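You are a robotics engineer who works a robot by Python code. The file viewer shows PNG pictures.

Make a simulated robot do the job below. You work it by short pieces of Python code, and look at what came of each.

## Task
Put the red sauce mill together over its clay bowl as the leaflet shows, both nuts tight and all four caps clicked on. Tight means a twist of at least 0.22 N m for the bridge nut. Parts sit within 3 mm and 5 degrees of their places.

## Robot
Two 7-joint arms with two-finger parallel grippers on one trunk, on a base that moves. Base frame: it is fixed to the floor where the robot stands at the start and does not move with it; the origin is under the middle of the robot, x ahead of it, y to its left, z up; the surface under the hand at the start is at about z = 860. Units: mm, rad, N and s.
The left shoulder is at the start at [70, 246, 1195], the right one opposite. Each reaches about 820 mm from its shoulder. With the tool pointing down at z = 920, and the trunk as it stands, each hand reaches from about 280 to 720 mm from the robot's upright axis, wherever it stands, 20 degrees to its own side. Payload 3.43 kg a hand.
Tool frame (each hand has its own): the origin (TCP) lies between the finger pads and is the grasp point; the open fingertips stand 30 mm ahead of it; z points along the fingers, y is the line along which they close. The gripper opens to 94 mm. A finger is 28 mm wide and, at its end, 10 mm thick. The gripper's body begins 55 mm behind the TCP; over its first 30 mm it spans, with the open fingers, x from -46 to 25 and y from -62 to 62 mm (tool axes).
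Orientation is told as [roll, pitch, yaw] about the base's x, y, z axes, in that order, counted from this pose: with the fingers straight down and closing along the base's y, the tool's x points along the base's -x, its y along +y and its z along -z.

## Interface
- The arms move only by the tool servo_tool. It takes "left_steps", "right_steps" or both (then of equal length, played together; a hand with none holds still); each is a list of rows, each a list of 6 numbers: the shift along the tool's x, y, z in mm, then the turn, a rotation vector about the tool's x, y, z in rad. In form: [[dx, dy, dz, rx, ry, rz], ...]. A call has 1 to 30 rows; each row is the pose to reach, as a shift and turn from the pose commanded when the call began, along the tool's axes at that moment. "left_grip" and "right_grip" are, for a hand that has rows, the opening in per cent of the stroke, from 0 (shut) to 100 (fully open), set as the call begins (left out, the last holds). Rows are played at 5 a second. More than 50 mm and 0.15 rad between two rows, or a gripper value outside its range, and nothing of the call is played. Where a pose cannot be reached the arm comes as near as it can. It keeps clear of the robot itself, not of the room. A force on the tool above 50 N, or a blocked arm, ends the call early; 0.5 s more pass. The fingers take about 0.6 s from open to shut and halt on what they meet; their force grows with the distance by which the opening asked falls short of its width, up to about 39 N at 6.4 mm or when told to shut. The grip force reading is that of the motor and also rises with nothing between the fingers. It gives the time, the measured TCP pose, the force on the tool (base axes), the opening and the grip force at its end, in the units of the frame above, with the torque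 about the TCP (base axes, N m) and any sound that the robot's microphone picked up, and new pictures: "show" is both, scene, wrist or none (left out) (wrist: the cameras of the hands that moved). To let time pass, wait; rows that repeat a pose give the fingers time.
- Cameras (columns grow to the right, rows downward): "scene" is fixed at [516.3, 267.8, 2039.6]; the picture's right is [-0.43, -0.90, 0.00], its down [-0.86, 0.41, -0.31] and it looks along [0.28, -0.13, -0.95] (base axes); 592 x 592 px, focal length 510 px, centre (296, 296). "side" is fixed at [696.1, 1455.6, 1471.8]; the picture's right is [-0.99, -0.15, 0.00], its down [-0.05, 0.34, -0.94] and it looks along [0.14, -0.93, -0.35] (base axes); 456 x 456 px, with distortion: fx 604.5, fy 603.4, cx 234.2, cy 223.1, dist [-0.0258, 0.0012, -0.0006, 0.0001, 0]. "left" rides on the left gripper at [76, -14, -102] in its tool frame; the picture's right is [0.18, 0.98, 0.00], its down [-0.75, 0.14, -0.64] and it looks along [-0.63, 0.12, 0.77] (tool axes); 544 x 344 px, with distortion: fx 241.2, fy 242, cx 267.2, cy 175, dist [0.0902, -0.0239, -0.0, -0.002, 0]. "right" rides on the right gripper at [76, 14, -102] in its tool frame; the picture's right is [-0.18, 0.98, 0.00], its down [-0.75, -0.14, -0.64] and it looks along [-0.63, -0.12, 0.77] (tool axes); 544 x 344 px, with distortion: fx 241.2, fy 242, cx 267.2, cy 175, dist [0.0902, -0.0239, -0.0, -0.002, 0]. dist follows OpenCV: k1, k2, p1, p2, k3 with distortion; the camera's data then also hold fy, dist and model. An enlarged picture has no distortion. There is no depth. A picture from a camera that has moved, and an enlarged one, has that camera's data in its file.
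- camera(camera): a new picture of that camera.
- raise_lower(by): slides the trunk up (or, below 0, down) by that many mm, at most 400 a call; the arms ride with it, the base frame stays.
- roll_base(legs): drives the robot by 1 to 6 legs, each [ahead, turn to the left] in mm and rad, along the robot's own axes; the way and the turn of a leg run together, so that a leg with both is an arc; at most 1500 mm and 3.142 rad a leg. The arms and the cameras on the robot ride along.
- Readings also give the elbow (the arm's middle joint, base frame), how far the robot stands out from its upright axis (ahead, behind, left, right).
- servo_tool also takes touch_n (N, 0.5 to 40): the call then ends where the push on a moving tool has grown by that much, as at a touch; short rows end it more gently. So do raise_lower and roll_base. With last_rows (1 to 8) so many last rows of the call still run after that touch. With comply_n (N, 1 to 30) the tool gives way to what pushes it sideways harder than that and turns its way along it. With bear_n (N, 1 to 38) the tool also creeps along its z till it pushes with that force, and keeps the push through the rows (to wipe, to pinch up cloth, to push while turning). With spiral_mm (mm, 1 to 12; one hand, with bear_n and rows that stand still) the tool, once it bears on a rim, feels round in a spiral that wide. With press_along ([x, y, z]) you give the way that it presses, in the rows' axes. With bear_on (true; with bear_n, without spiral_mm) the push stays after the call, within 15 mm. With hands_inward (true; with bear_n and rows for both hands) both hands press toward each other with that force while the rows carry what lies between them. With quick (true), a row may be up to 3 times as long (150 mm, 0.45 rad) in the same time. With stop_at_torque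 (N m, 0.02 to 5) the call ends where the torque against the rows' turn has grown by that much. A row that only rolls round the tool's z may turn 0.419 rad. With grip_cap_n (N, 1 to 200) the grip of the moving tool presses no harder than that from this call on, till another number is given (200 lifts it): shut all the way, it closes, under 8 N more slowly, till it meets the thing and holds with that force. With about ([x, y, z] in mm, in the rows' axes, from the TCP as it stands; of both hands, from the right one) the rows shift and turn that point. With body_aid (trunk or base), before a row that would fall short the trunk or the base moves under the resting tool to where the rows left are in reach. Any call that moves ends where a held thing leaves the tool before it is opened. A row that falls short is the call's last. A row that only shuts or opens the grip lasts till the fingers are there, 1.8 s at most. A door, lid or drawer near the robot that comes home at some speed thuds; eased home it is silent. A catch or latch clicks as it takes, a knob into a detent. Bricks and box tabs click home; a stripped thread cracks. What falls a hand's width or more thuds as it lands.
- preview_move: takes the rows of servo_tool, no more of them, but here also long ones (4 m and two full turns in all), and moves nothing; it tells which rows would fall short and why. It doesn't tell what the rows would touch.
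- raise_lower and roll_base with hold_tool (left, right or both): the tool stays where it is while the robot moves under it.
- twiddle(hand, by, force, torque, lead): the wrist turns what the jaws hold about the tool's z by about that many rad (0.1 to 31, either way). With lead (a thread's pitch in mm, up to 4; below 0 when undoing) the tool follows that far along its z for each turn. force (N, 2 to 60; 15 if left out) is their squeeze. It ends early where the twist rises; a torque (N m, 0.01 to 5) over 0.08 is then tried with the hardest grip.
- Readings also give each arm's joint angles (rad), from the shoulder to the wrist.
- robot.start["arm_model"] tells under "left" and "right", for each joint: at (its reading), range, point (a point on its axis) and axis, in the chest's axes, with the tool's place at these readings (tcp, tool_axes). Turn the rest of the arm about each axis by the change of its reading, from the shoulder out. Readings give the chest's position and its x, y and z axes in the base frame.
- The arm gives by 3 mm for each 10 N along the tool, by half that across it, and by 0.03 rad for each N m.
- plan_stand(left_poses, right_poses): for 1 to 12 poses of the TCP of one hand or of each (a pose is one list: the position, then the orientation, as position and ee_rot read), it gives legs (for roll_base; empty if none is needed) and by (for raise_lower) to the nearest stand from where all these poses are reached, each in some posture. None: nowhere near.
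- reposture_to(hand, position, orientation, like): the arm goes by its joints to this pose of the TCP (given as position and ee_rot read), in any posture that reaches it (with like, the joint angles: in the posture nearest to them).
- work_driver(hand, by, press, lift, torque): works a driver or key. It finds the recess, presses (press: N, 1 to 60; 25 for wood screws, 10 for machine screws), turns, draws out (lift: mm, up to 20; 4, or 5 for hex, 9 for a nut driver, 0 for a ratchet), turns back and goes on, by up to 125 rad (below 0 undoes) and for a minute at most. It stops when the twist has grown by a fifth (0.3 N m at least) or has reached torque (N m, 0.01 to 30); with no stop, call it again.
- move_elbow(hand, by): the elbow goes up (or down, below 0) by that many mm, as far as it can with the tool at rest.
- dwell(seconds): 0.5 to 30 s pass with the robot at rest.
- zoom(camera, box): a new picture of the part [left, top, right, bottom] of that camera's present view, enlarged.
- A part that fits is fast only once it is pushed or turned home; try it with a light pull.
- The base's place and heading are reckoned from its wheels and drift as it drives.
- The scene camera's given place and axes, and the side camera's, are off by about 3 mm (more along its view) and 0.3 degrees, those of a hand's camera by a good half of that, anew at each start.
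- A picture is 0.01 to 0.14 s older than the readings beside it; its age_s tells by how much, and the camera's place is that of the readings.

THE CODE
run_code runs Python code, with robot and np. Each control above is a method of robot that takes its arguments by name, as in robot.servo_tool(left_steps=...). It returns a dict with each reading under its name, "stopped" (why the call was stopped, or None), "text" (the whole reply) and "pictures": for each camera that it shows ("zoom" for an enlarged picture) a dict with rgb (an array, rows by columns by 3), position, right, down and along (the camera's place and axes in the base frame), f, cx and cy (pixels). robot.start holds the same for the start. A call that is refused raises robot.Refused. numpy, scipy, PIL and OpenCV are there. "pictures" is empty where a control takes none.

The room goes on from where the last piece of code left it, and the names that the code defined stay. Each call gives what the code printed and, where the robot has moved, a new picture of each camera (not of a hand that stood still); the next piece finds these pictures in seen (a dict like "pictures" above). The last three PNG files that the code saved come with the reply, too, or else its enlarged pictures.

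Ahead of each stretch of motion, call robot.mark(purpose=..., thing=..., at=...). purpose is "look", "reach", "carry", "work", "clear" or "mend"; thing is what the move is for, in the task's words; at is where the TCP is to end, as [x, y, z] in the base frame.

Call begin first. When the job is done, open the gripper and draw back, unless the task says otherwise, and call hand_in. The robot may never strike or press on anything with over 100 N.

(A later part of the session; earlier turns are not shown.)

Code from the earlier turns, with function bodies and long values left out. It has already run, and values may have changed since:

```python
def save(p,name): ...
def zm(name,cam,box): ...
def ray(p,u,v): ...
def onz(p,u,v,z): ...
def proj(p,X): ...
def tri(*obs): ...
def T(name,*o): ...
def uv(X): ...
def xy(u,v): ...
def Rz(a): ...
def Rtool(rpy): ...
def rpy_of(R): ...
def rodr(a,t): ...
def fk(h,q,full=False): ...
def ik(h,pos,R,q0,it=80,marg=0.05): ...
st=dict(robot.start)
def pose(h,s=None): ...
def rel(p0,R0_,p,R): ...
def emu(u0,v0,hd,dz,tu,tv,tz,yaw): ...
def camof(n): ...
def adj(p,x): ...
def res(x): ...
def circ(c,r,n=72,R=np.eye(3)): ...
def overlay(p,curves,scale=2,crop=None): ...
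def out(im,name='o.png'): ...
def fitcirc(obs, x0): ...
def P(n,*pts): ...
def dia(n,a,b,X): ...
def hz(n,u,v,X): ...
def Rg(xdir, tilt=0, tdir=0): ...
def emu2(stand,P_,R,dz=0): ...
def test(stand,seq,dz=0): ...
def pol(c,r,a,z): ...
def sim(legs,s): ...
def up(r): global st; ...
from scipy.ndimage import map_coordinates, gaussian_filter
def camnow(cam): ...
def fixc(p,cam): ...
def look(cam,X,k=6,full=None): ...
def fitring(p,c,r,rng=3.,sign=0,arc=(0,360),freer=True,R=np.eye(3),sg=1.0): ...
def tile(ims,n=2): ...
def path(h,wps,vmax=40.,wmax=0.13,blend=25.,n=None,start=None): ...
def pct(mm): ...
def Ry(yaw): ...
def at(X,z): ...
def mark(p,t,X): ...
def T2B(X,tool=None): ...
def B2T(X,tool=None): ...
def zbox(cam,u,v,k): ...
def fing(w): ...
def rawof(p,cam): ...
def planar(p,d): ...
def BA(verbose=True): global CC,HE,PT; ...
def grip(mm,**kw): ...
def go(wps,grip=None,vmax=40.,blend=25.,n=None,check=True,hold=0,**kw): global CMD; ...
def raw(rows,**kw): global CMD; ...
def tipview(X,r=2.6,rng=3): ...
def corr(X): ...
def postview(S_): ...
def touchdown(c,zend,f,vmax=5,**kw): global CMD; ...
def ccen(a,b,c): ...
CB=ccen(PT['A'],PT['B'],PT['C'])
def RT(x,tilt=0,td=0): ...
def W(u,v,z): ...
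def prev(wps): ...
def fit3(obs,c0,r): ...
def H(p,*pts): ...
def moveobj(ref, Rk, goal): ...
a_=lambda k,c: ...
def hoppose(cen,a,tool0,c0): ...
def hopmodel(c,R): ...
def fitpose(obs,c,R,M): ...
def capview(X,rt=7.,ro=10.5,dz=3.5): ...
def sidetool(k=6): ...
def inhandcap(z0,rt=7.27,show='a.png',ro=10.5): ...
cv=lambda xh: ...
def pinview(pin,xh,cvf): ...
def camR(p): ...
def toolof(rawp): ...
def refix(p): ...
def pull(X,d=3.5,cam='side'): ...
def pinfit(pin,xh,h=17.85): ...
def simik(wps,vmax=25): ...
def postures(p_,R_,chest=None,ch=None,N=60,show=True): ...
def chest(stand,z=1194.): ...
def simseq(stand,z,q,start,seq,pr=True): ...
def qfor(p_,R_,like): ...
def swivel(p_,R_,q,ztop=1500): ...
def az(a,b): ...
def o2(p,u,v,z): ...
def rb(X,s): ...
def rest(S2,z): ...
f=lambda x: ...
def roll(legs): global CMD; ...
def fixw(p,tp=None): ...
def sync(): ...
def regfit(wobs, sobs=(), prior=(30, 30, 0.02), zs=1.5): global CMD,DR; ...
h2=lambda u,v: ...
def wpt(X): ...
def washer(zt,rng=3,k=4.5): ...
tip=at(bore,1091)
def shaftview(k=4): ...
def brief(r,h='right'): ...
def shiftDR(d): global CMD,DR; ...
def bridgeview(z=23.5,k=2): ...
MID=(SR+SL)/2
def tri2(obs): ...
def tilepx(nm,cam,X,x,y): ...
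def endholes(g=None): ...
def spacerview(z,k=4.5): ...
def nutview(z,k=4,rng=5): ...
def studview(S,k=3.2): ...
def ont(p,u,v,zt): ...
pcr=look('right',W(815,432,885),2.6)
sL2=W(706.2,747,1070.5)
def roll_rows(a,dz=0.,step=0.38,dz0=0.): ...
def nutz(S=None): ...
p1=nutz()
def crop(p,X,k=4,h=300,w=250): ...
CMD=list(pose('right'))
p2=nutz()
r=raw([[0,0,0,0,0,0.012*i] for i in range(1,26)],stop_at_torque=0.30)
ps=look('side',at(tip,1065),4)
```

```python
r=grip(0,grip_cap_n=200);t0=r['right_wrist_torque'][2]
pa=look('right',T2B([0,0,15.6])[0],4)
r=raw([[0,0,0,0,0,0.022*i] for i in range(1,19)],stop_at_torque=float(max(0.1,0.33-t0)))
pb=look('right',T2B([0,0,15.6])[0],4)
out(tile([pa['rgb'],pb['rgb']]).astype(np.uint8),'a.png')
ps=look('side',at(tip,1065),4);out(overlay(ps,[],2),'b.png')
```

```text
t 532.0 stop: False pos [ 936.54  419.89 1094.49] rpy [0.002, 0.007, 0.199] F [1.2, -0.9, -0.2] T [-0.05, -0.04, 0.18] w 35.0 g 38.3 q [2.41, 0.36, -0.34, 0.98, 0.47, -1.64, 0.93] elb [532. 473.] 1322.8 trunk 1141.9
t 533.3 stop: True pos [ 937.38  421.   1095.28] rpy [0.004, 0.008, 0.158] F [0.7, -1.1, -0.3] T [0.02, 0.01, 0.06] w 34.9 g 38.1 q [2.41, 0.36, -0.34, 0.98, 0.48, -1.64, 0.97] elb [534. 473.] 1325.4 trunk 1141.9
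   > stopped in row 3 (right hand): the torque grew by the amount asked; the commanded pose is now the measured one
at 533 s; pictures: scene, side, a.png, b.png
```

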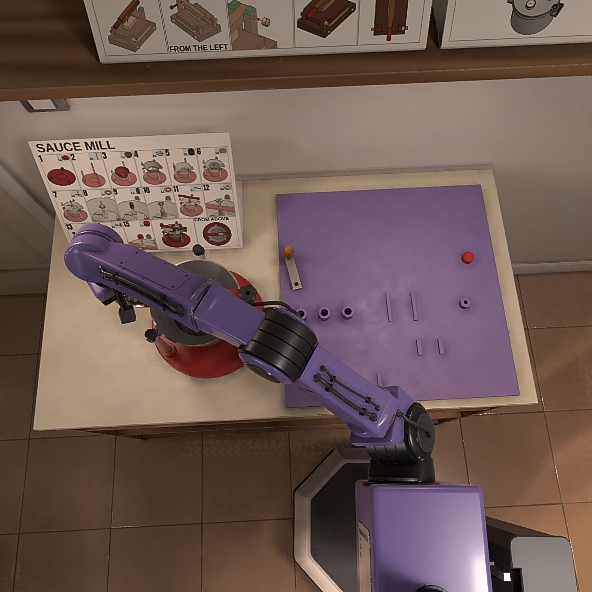

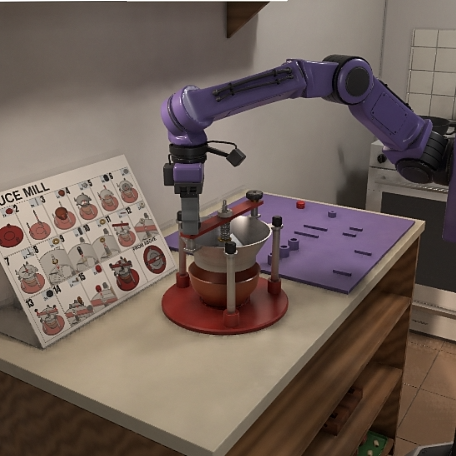

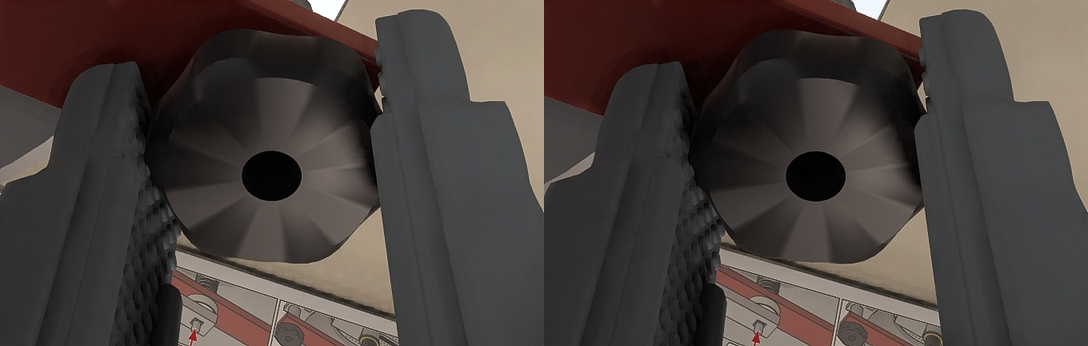

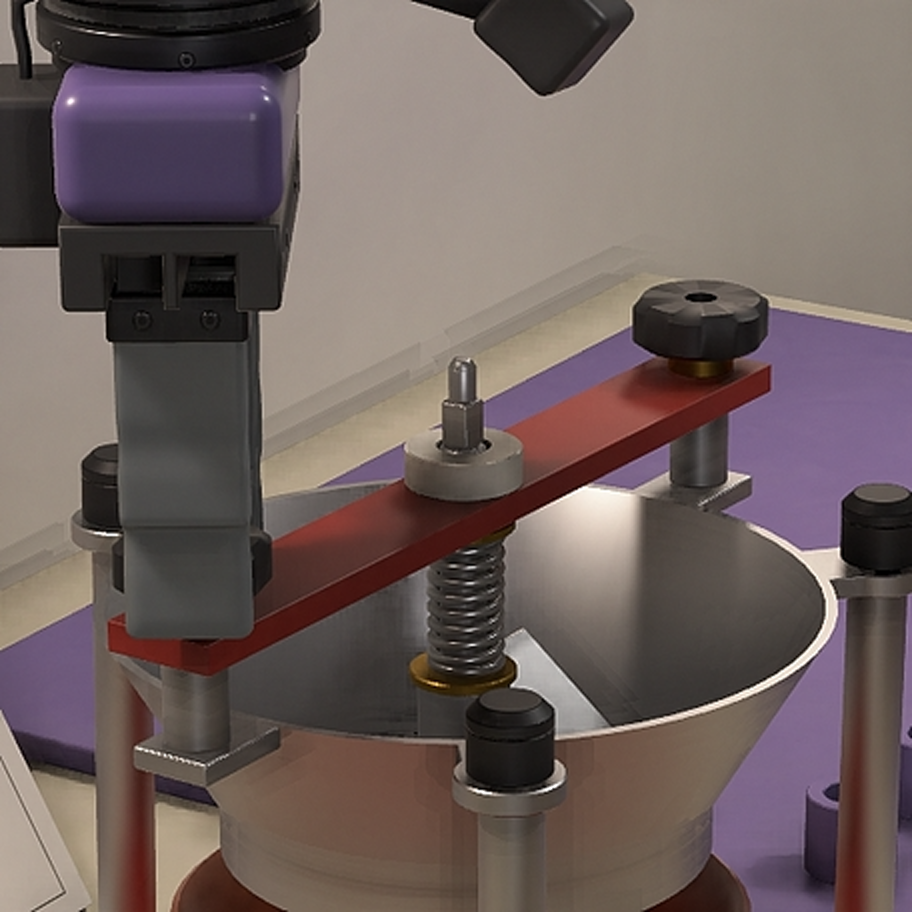

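```python
def nutang(p,tool):
    tp,tR=tool;c,_,_=fitring(p,tp+tR@[-.5,0,15.6],4.3,2,1,R=tR,freer=False)
    g=gaussian_filter(p['rgb'].astype(float).mean(2),0.8);A=np.radians(np.arange(125,236,1.));rr=np.arange(14,22,.05);o=[]
    for a in A:
        w=proj(p,c+(np.stack([rr*np.cos(a),rr*np.sin(a),0*rr+3],1))@tR.T);v=map_coordinates(g,w[:,::-1].T,order=1,mode='nearest');o.append(rr[np.argmax(np.gradient(v))])
    o=np.array(o);m=(A>np.radians(140))&(A<np.radians(222))
    M=np.stack([np.ones(len(A)),np.cos(A),np.sin(A),np.cos(6*A),np.sin(6*A)],1)[m];k=np.linalg.lstsq(M,o[m],rcond=None)[0]
    return np.degrees(np.arctan2(k[4],k[3])/6),np.hypot(k[3],k[4])
def nstate():
    p=look('right',T2B([0,0,15.6])[0],4);a=nutang(p,pose('right'));yaw=np.degrees(st['right_ee_rot'][2]);print('tool yaw',round(yaw,2),'nut in tool',np.round(a,2),'nut world',round(yaw-a[0],2),'Tz',st['right_wrist_torque'][2]);return p
nstate()
r=raw([[0,0,0,0,0,a] for a in(.02,.04,.06,.06)]);nstate()
```

```text
tool yaw 9.06 nut in tool [28.77  0.35] nut world -19.7 Tz 0.06
t 534.3 stop: False pos [ 936.66  419.39 1094.13] rpy [0.004, 0.006, 0.111] F [1.3, -0.5, 0.5] T [-0.04, -0.03, 0.4] w 34.9 g 37.8 q [2.41, 0.35, -0.35, 0.98, 0.49, -1.64, 1.01] elb [531. 470.] 1321.5 trunk 1141.9
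tool yaw 6.35 nut in tool [-1.58  0.61] nut world 7.93 Tz 0.4
at 534 s; pictures: scene, side, 1111_zoom.png, 1115_zoom.png
```

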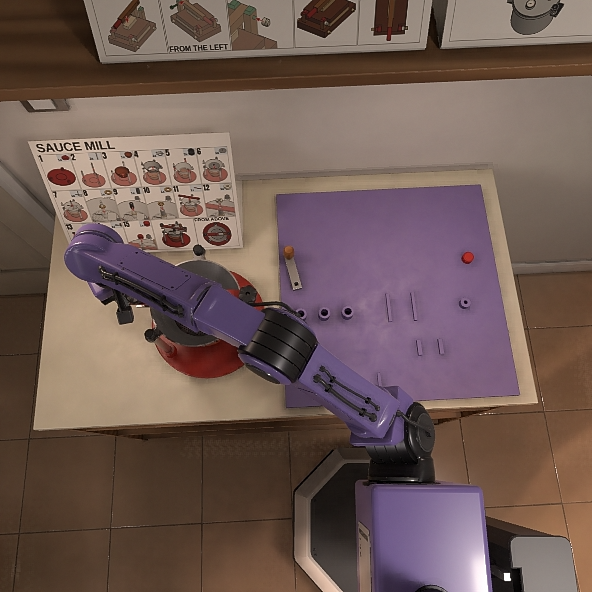

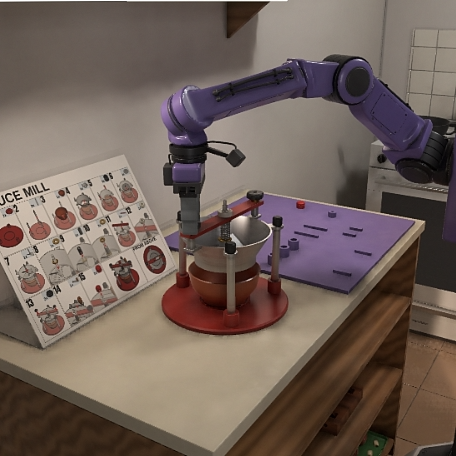

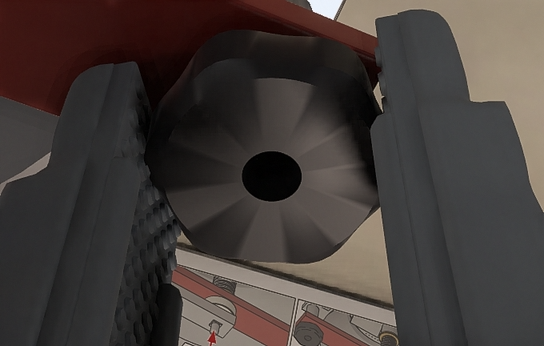

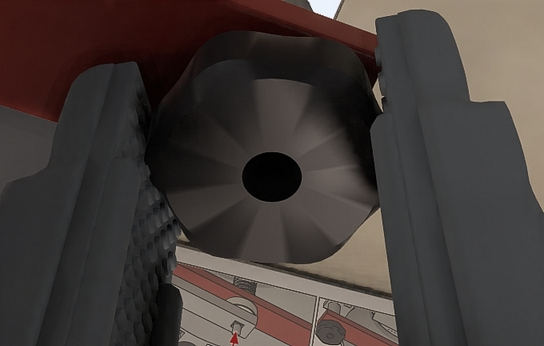

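```python
mark('clear','second bridge nut',at(CMD[0],1135))
grip(50)
go([(at(CMD[0],1135),RT(212))],vmax=30)
ps=look('side',at(CB,970),2.6);out(overlay(ps,[],2),'a.png')
ps=look('side',at(MID,1060),3);out(overlay(ps,[],2),'b.png')
```

```text
t 534.8 stop: False pos [ 935.4   420.39 1094.08] rpy [0.005, 0.006, 0.104] F [0.6, -0.4, -0.5] T [0.0, -0.01, 0.0] w 50.1 g 0.2 q [2.41, 0.35, -0.35, 0.98, 0.49, -1.64, 1.02] elb [531. 470.] 1321.5 trunk 1141.9
t 536.2 stop: False pos [ 936.99  420.23 1133.96] rpy [-0.001, -0.001, 0.174] F [-0.2, -0.9, 0.3] T [-0.03, -0.02, -0.03] w 50.1 g 0.0 q [2.43, 0.35, -0.33, 0.89, 0.51, -1.77, 1.02] elb [532. 464.] 1326.3 trunk 1141.9
   > heard: snap, snap
   err [-0.39 -0.77 -1.04] [-0.0009, -0.0015, 0.0054]
at 536 s; pictures: scene, right, side, a.png, b.png
```

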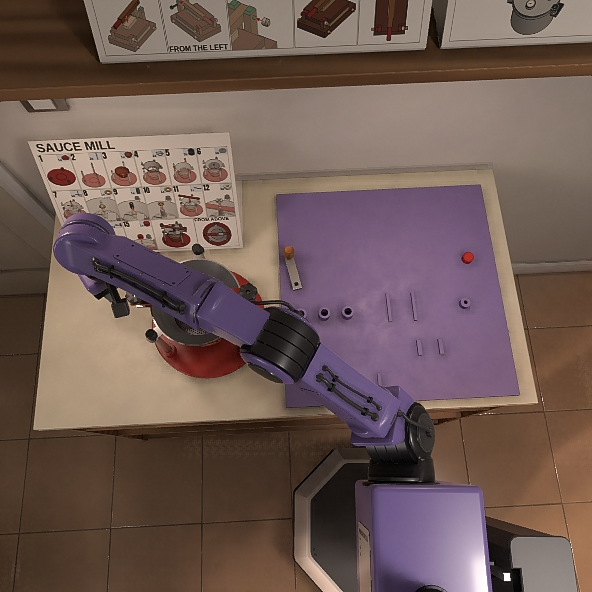

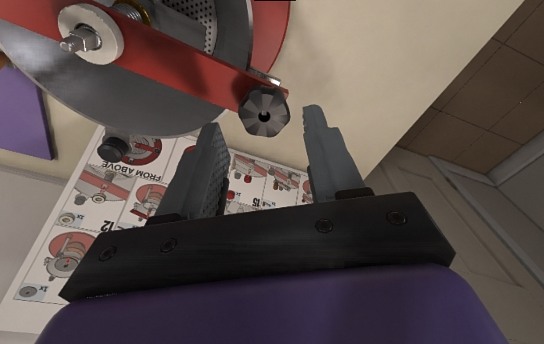

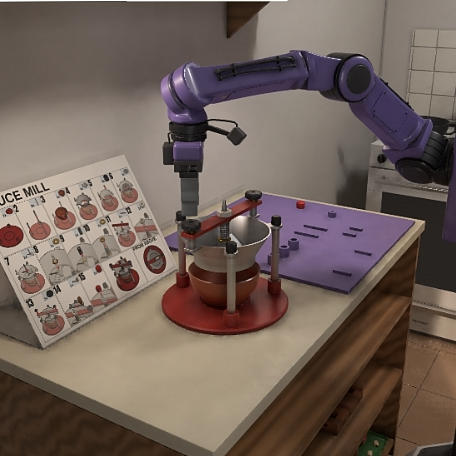

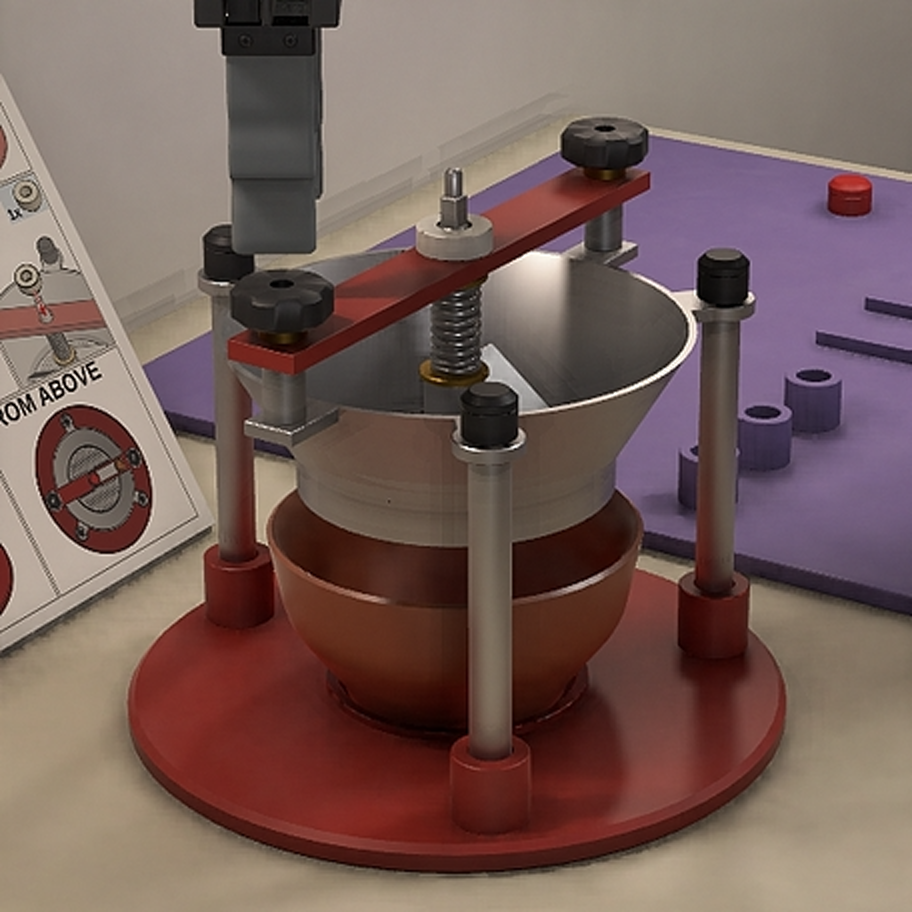

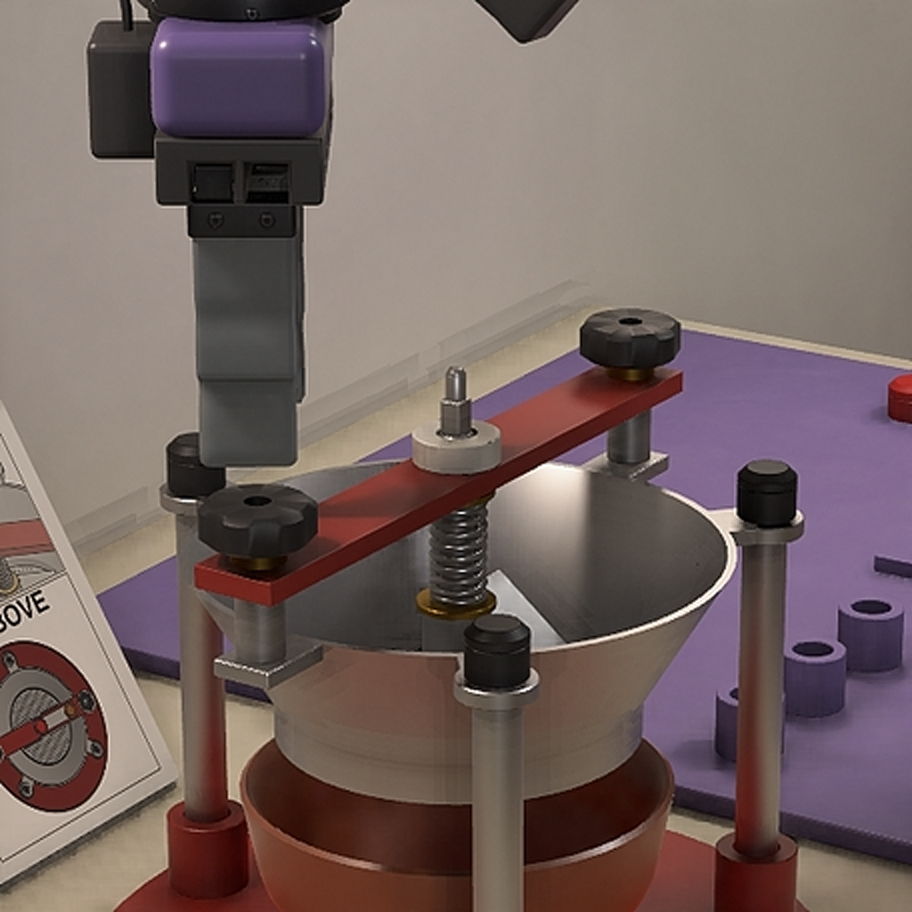

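```python
sR2=W(700.6,521.6,1070.5)
mark('reach','first bridge nut',at(sR2,1095))
go([(W(704,634,1140),RT(222)),(at(sR2,1128),RT(232))],vmax=40)
c=nutview(pose('right')[0][2]-1.3-1078.7)
ps,cs=sidetool(6);out(overlay(ps,cs+[circ(at(sR2,1078.7),4.4,12)],2),'b.png')
```

```text
t 538.4 stop: False pos [ 845.9   216.33 1127.95] rpy [-0.005, -0.005, 0.516] F [-0.6, -0.3, 0.0] T [-0.01, 0.0, 0.03] w 50.1 g 0.1 q [2.96, 0.0, -0.85, 1.86, 0.53, -1.37, 0.09] elb [440. 347.] 1424.6 trunk 1141.8
   err [-0.44  0.45 -0.05] [-0.0017, -0.0062, -0.0015]
hole [ 1.95  0.23 47.95] 4.3 0.95
at 538 s; pictures: scene, right, side, a.png, b.png
```

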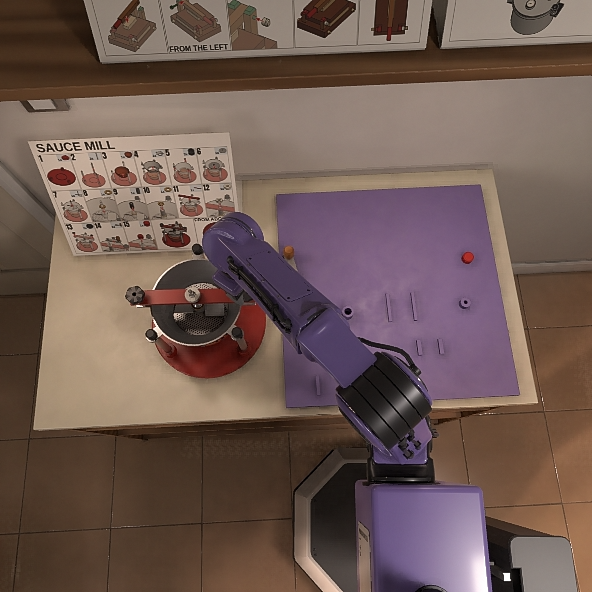

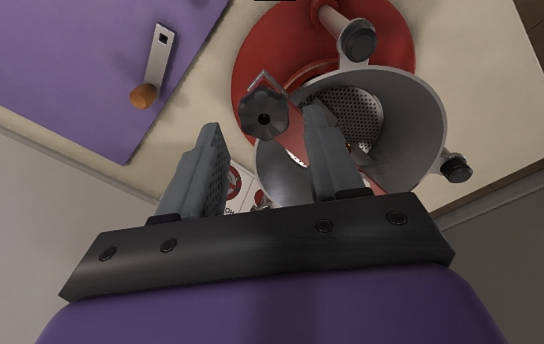

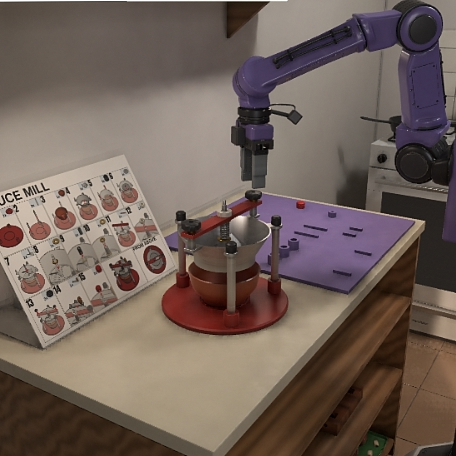

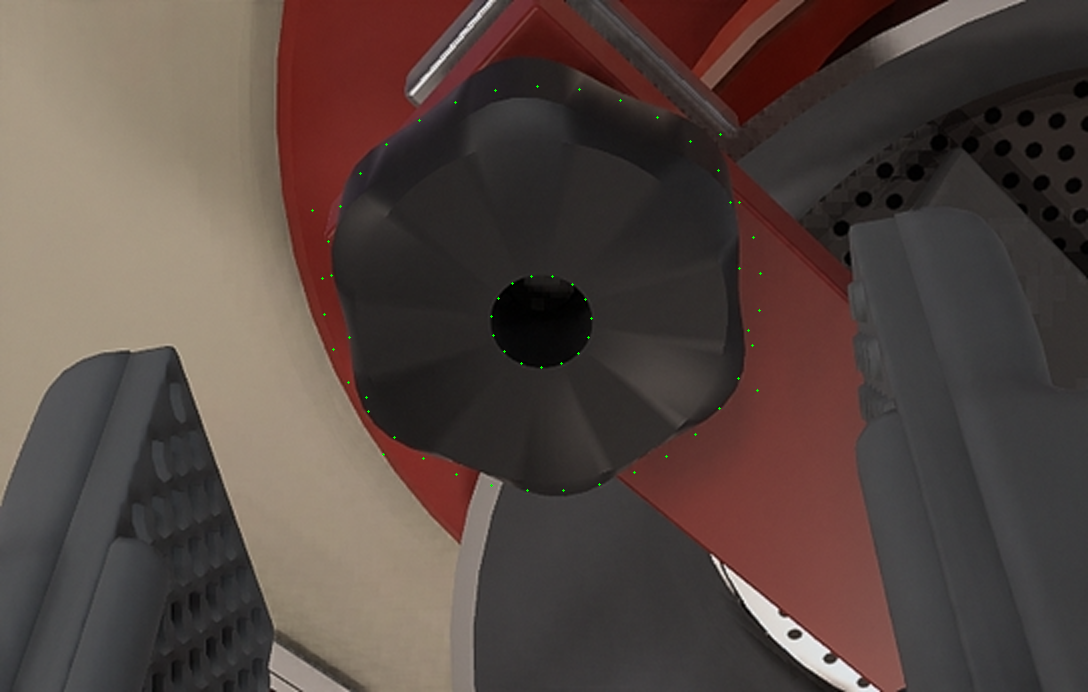

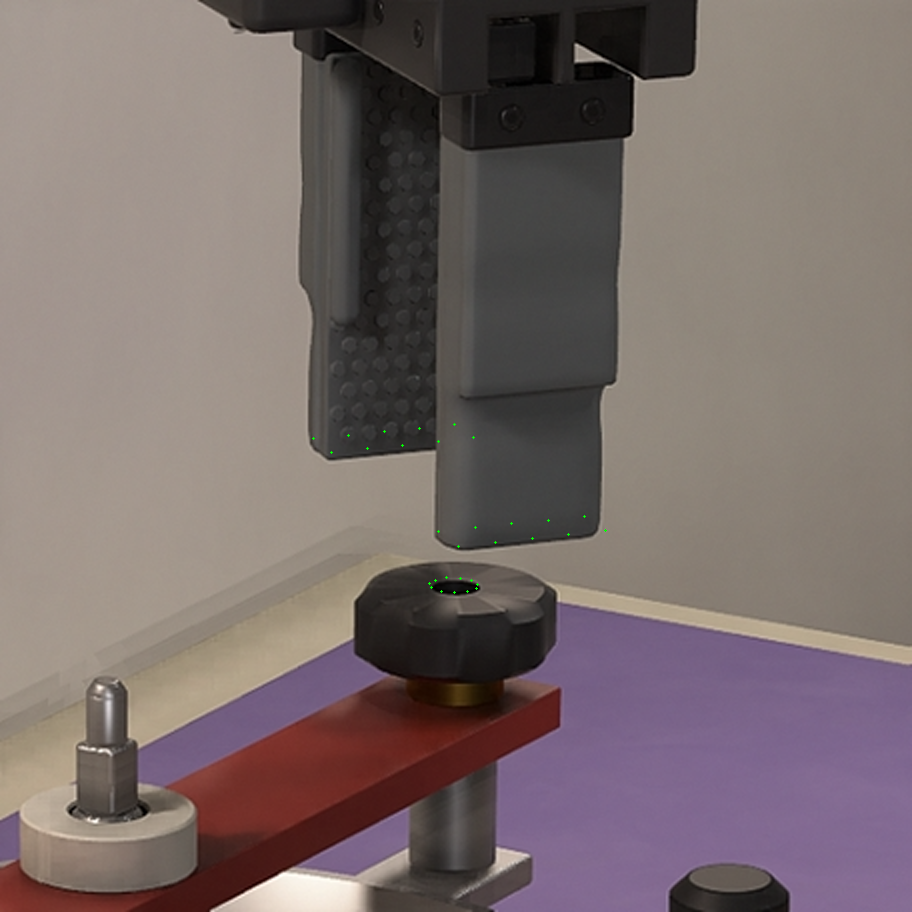

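```python
tg=CMD[0]+CMD[1]@np.array([1.7,0.2,0])
go([(at(tg,CMD[0][2]-8),None),(at(tg,CMD[0][2]-32.6),None)],vmax=12,blend=4)
c=nutview(15.8,rng=3)
ps,cs=sidetool(6);out(overlay(ps,cs+[circ(at(sR2,1078.7),4.4,12)],2),'b.png')
```

```text
t 540.0 stop: False pos [ 843.3   213.52 1095.31] rpy [-0.003, -0.004, 0.518] F [-0.2, 0.4, -0.8] T [0.01, 0.0, -0.01] w 50.1 g 0.1 q [2.83, -0.06, -0.93, 1.92, 0.67, -1.28, -0.09] elb [428. 383.] 1415.8 trunk 1142.5
   err [-1.47 -1.69 -0.09] [-0.0007, -0.0053, 0.0004]
hole [-1.31  0.52 15.8 ] 4.31 1.0
at 540 s; pictures: scene, right, side, a.png, b.png
```

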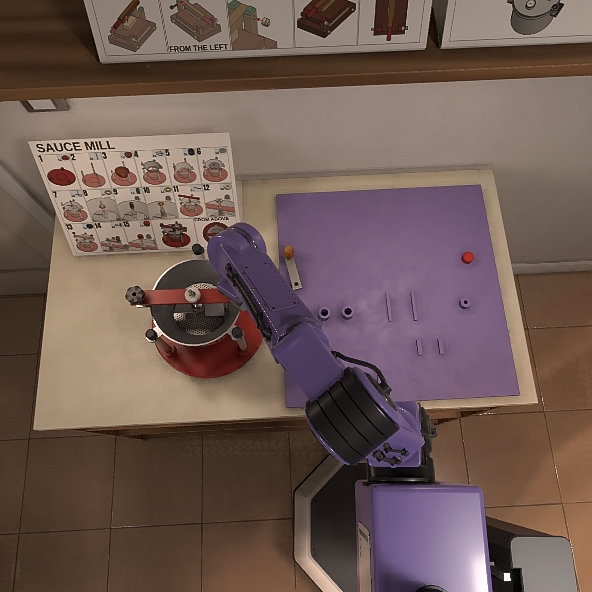

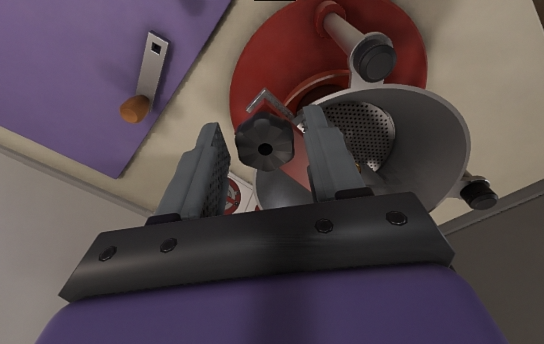

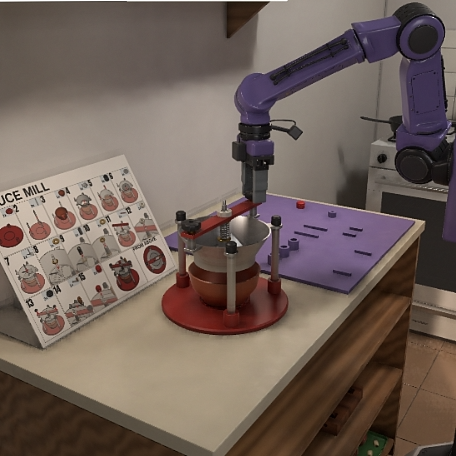

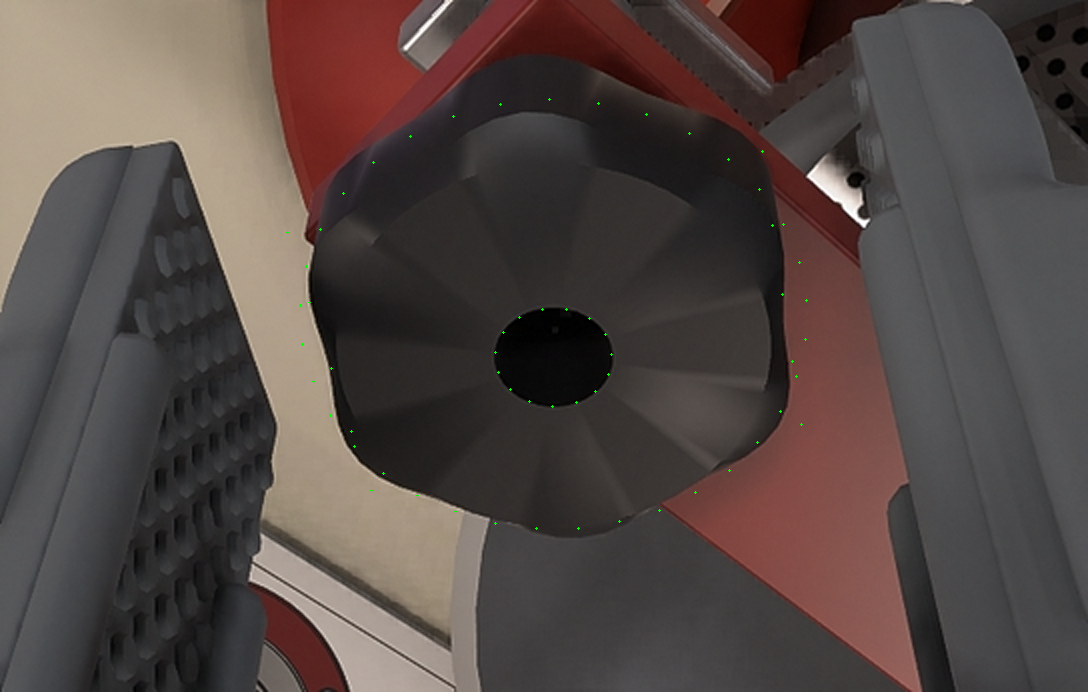

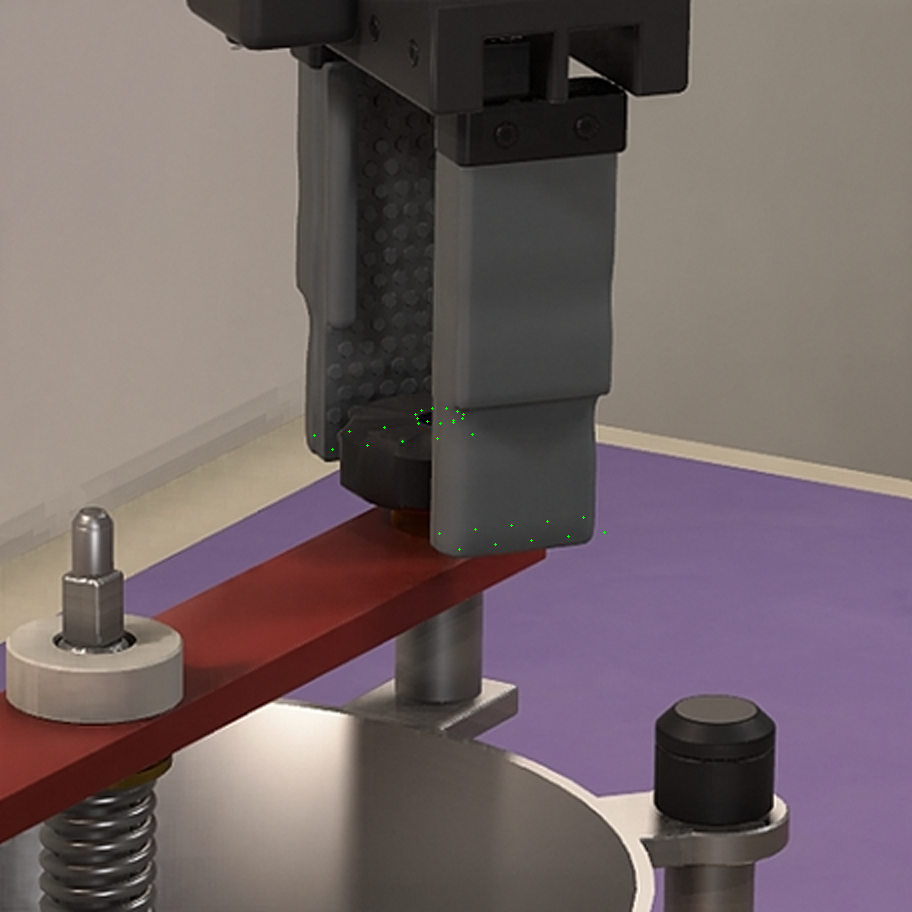

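```python
raw([[-0.6,0.4,0,0,0,0]]*4,right_grip=0,grip_cap_n=200)
mark('work','first bridge nut',CMD[0])
for i in range(6):
    T=st['right_wrist_torque'][2]
    if T>=0.31: break
    a=0.035 if T<0.15 else 0.016
    r=raw([[0,0,0,0,0,a/2],[0,0,0,0,0,a],[0,0,0,0,0,a]])
    if r.get('heard') and 'crack' in r['heard']: break
c=nutview(15.8,rng=3)
ps=look('side',at(MID,1060),3);out(overlay(ps,[],2),'b.png')
```

```text
t 541.2 stop: False pos [ 843.96  214.33 1094.59] rpy [-0.005, -0.002, 0.517] F [-0.1, -0.2, -0.3] T [0.0, 0.01, -0.01] w 35.6 g 39.0 q [2.82, -0.07, -0.94, 1.92, 0.7, -1.29, -0.1] elb [422. 386.] 1411.1 trunk 1142.1
   > heard: pop
t 542.0 stop: False pos [ 843.33  214.25 1095.05] rpy [-0.005, -0.004, 0.494] F [-2.2, 0.1, 0.7] T [0.03, 0.0, 0.31] w 35.6 g 38.4 q [2.77, -0.1, -0.97, 1.92, 0.77, -1.31, -0.13] elb [414. 396.] 1408.3 trunk 1142.3
   > heard: pop
hole [-1.87 -0.15 15.8 ] 4.33 1.0
at 542 s; pictures: scene, right, side, a.png, b.png
```

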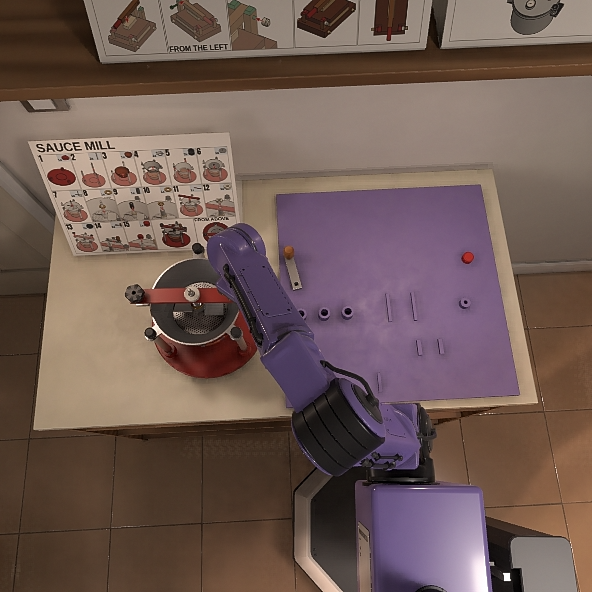

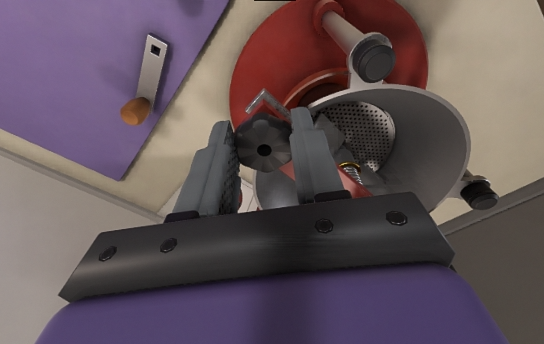

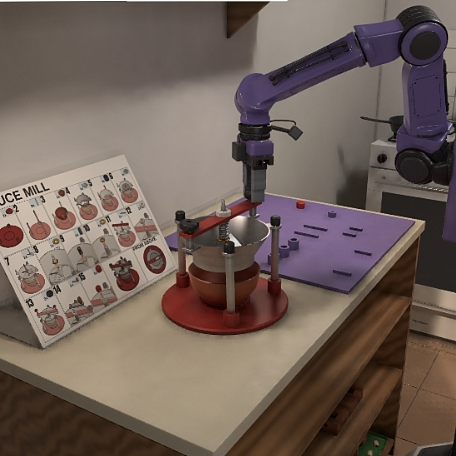

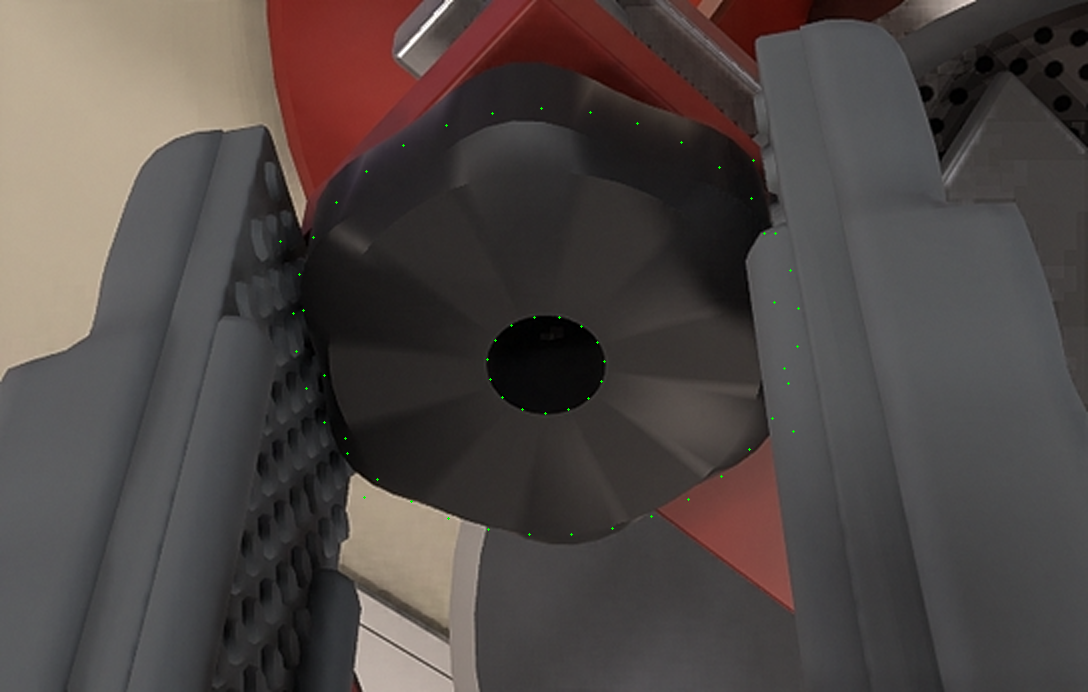

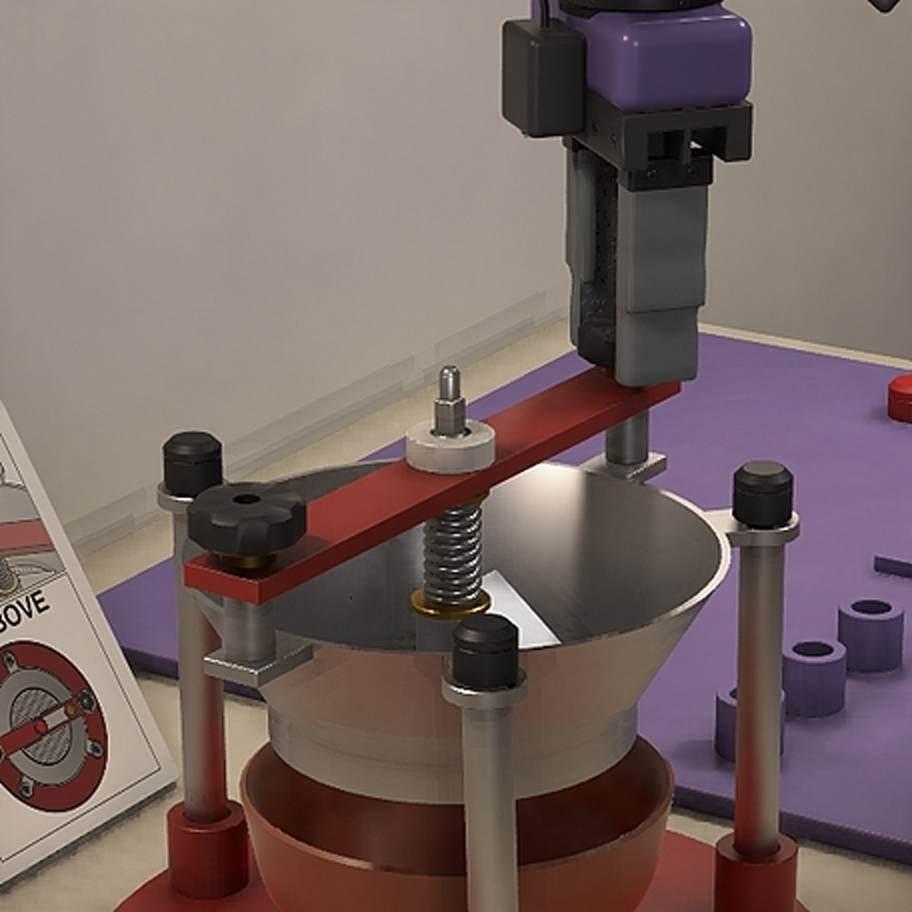

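```python
mark('clear','first bridge nut',at(CMD[0],1125))
grip(48)
go([(at(CMD[0],1125),RT(228))],vmax=30)
ps=look('side',at(MID,1060),3);out(overlay(ps,[],2),'b.png')
# crank geometry from the earlier wrist picture
Z=877.3
P=[o2(pcr,x,y,Z) for x,y in((181,351),(992,104),(949,260),(193,471),(823,197),(913,168),(899,238),(809,266))]
print([uv(x).round(1) for x in P]);print(az(P[1],P[0]),az(P[2],P[3]),np.linalg.norm(P[0]-P[1]),np.linalg.norm(P[1]-P[2]),np.linalg.norm(P[0]-P[3]),np.linalg.norm(P[4]-P[5]),np.linalg.norm(P[5]-P[6]),uv(np.mean(P[4:],0)),uv(o2(pcr,418,583,917)))
pc=look('scene',W(815,432,880),6);out(overlay(pc,[np.array(P)],2),'a.png')
```

```text
t 542.6 stop: False pos [ 845.57  214.91 1095.62] rpy [-0.005, -0.004, 0.488] F [0.3, -0.5, -0.1] T [-0.02, -0.01, 0.02] w 47.9 g 0.0 q [2.76, -0.1, -0.98, 1.92, 0.78, -1.32, -0.12] elb [412. 398.] 1408.4 trunk 1142.3
t 543.6 stop: False pos [ 843.65  212.95 1125.06] rpy [-0.006, -0.002, 0.45] F [0.2, -0.1, -0.1] T [0.01, 0.0, 0.04] w 47.9 g 0.0 q [2.8, -0.13, -0.99, 1.88, 0.78, -1.41, -0.03] elb [406. 385.] 1410.1 trunk 1142.3
   > heard: snap, snap
   err [-1.45 -2.91  0.06] [-0.0046, -0.0042, 0.0025]
[array([864.3, 428.7]), array([767.6, 409.4]), array([763.2, 430.8]), array([860.6, 449.6]), array([783.6, 418.8]), array([773.7, 416.5]), array([771.3, 426.4]), array([781.6, 428.8])]
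11.308083822344864 10.95619153978712 98.64016125978934 21.852101753716422 21.247712236271536 10.155277814618014 10.157314575287892 [777.55 422.63] [846.3  442.39]
at 544 s; pictures: scene, right, side, b.png, a.png
```

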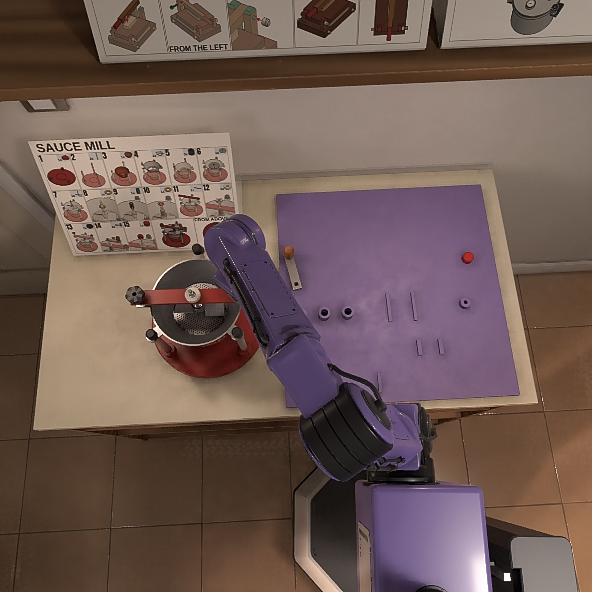

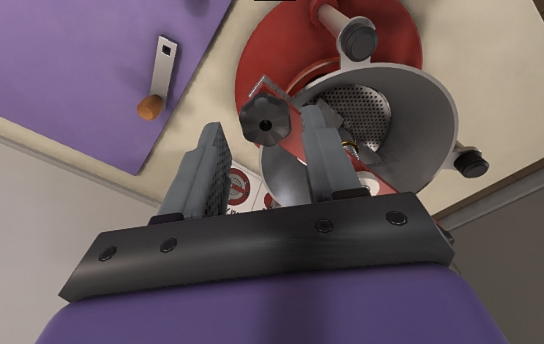

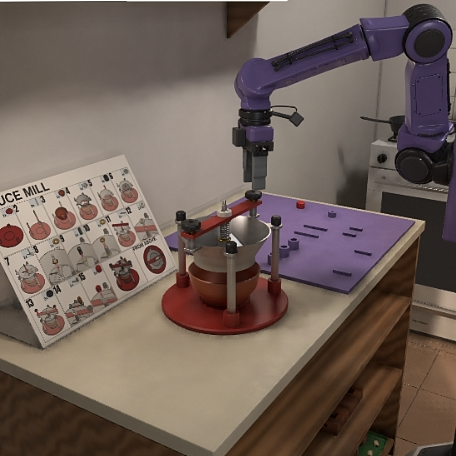

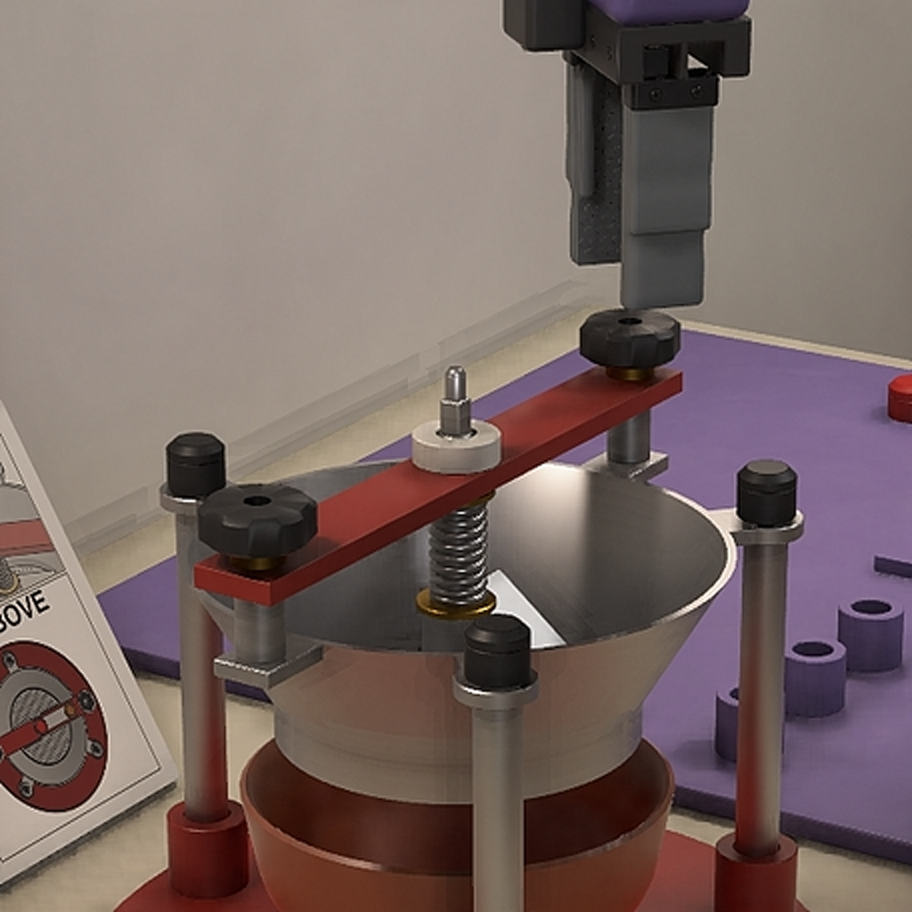

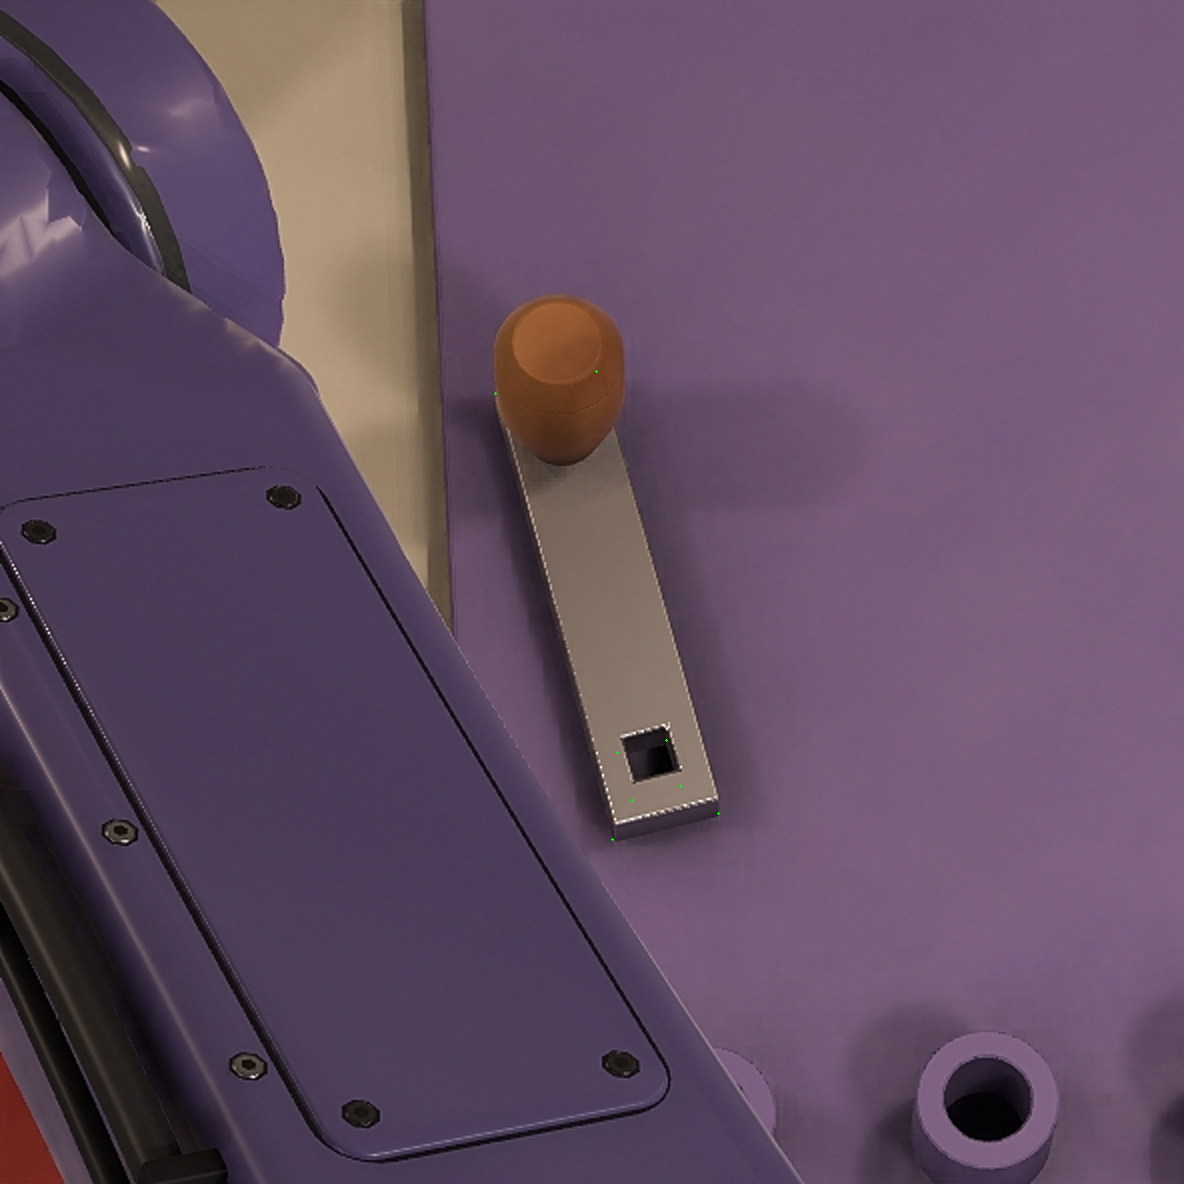

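```python
crH=W(781,422.5,877.3);ca=np.radians(11.2);G=W(781+33*np.cos(ca),422.5+33*np.sin(ca),900)
mark('reach','crank',G)
wp=[(W(770,458,1118),RT(213)),(at(G,1020),RT(196)),(at(G,935),RT(191.2))]
go(wp,grip=40,vmax=40)
def crankview(z,x0=33,y0=0,a=0,k=2.6):
    p=look('right',T2B([22,0,z])[0],k);R_=Rz(a)
    sq=[[x,y,0] for x in(-4.7,0,4.7) for y in(-4.7,0,4.7) if(x or y)];ed=[[x,y,0] for x in range(-60,13,6) for y in(-10.5,10.5)]+[[12,y,0] for y in(-5,0,5)]
    out(overlay(p,[T2B(np.array(sq+ed)@R_.T+[x0,y0,z])],2),'a.png');return p
zc=pose('right')[0][2]-2.5-877.3;print(zc)
p=crankview(zc)
```

```text
t 546.2 stop: False pos [916.26  85.62 935.87] rpy [-0.003, 0.001, -0.192] F [-0.8, -1.4, -0.9] T [-0.01, 0.01, 0.02] w 39.4 g 0.0 q [2.47, 0.38, -1.12, 1.81, 0.9, -0.95, -0.02] elb [551. 441.] 1335.8 trunk 1142.4
   err [ 0.88 -1.64  0.87] [-0.0026, 0.0019, 0.0026]
56.07315265129773
at 546 s; pictures: scene, right, side, a.png
```

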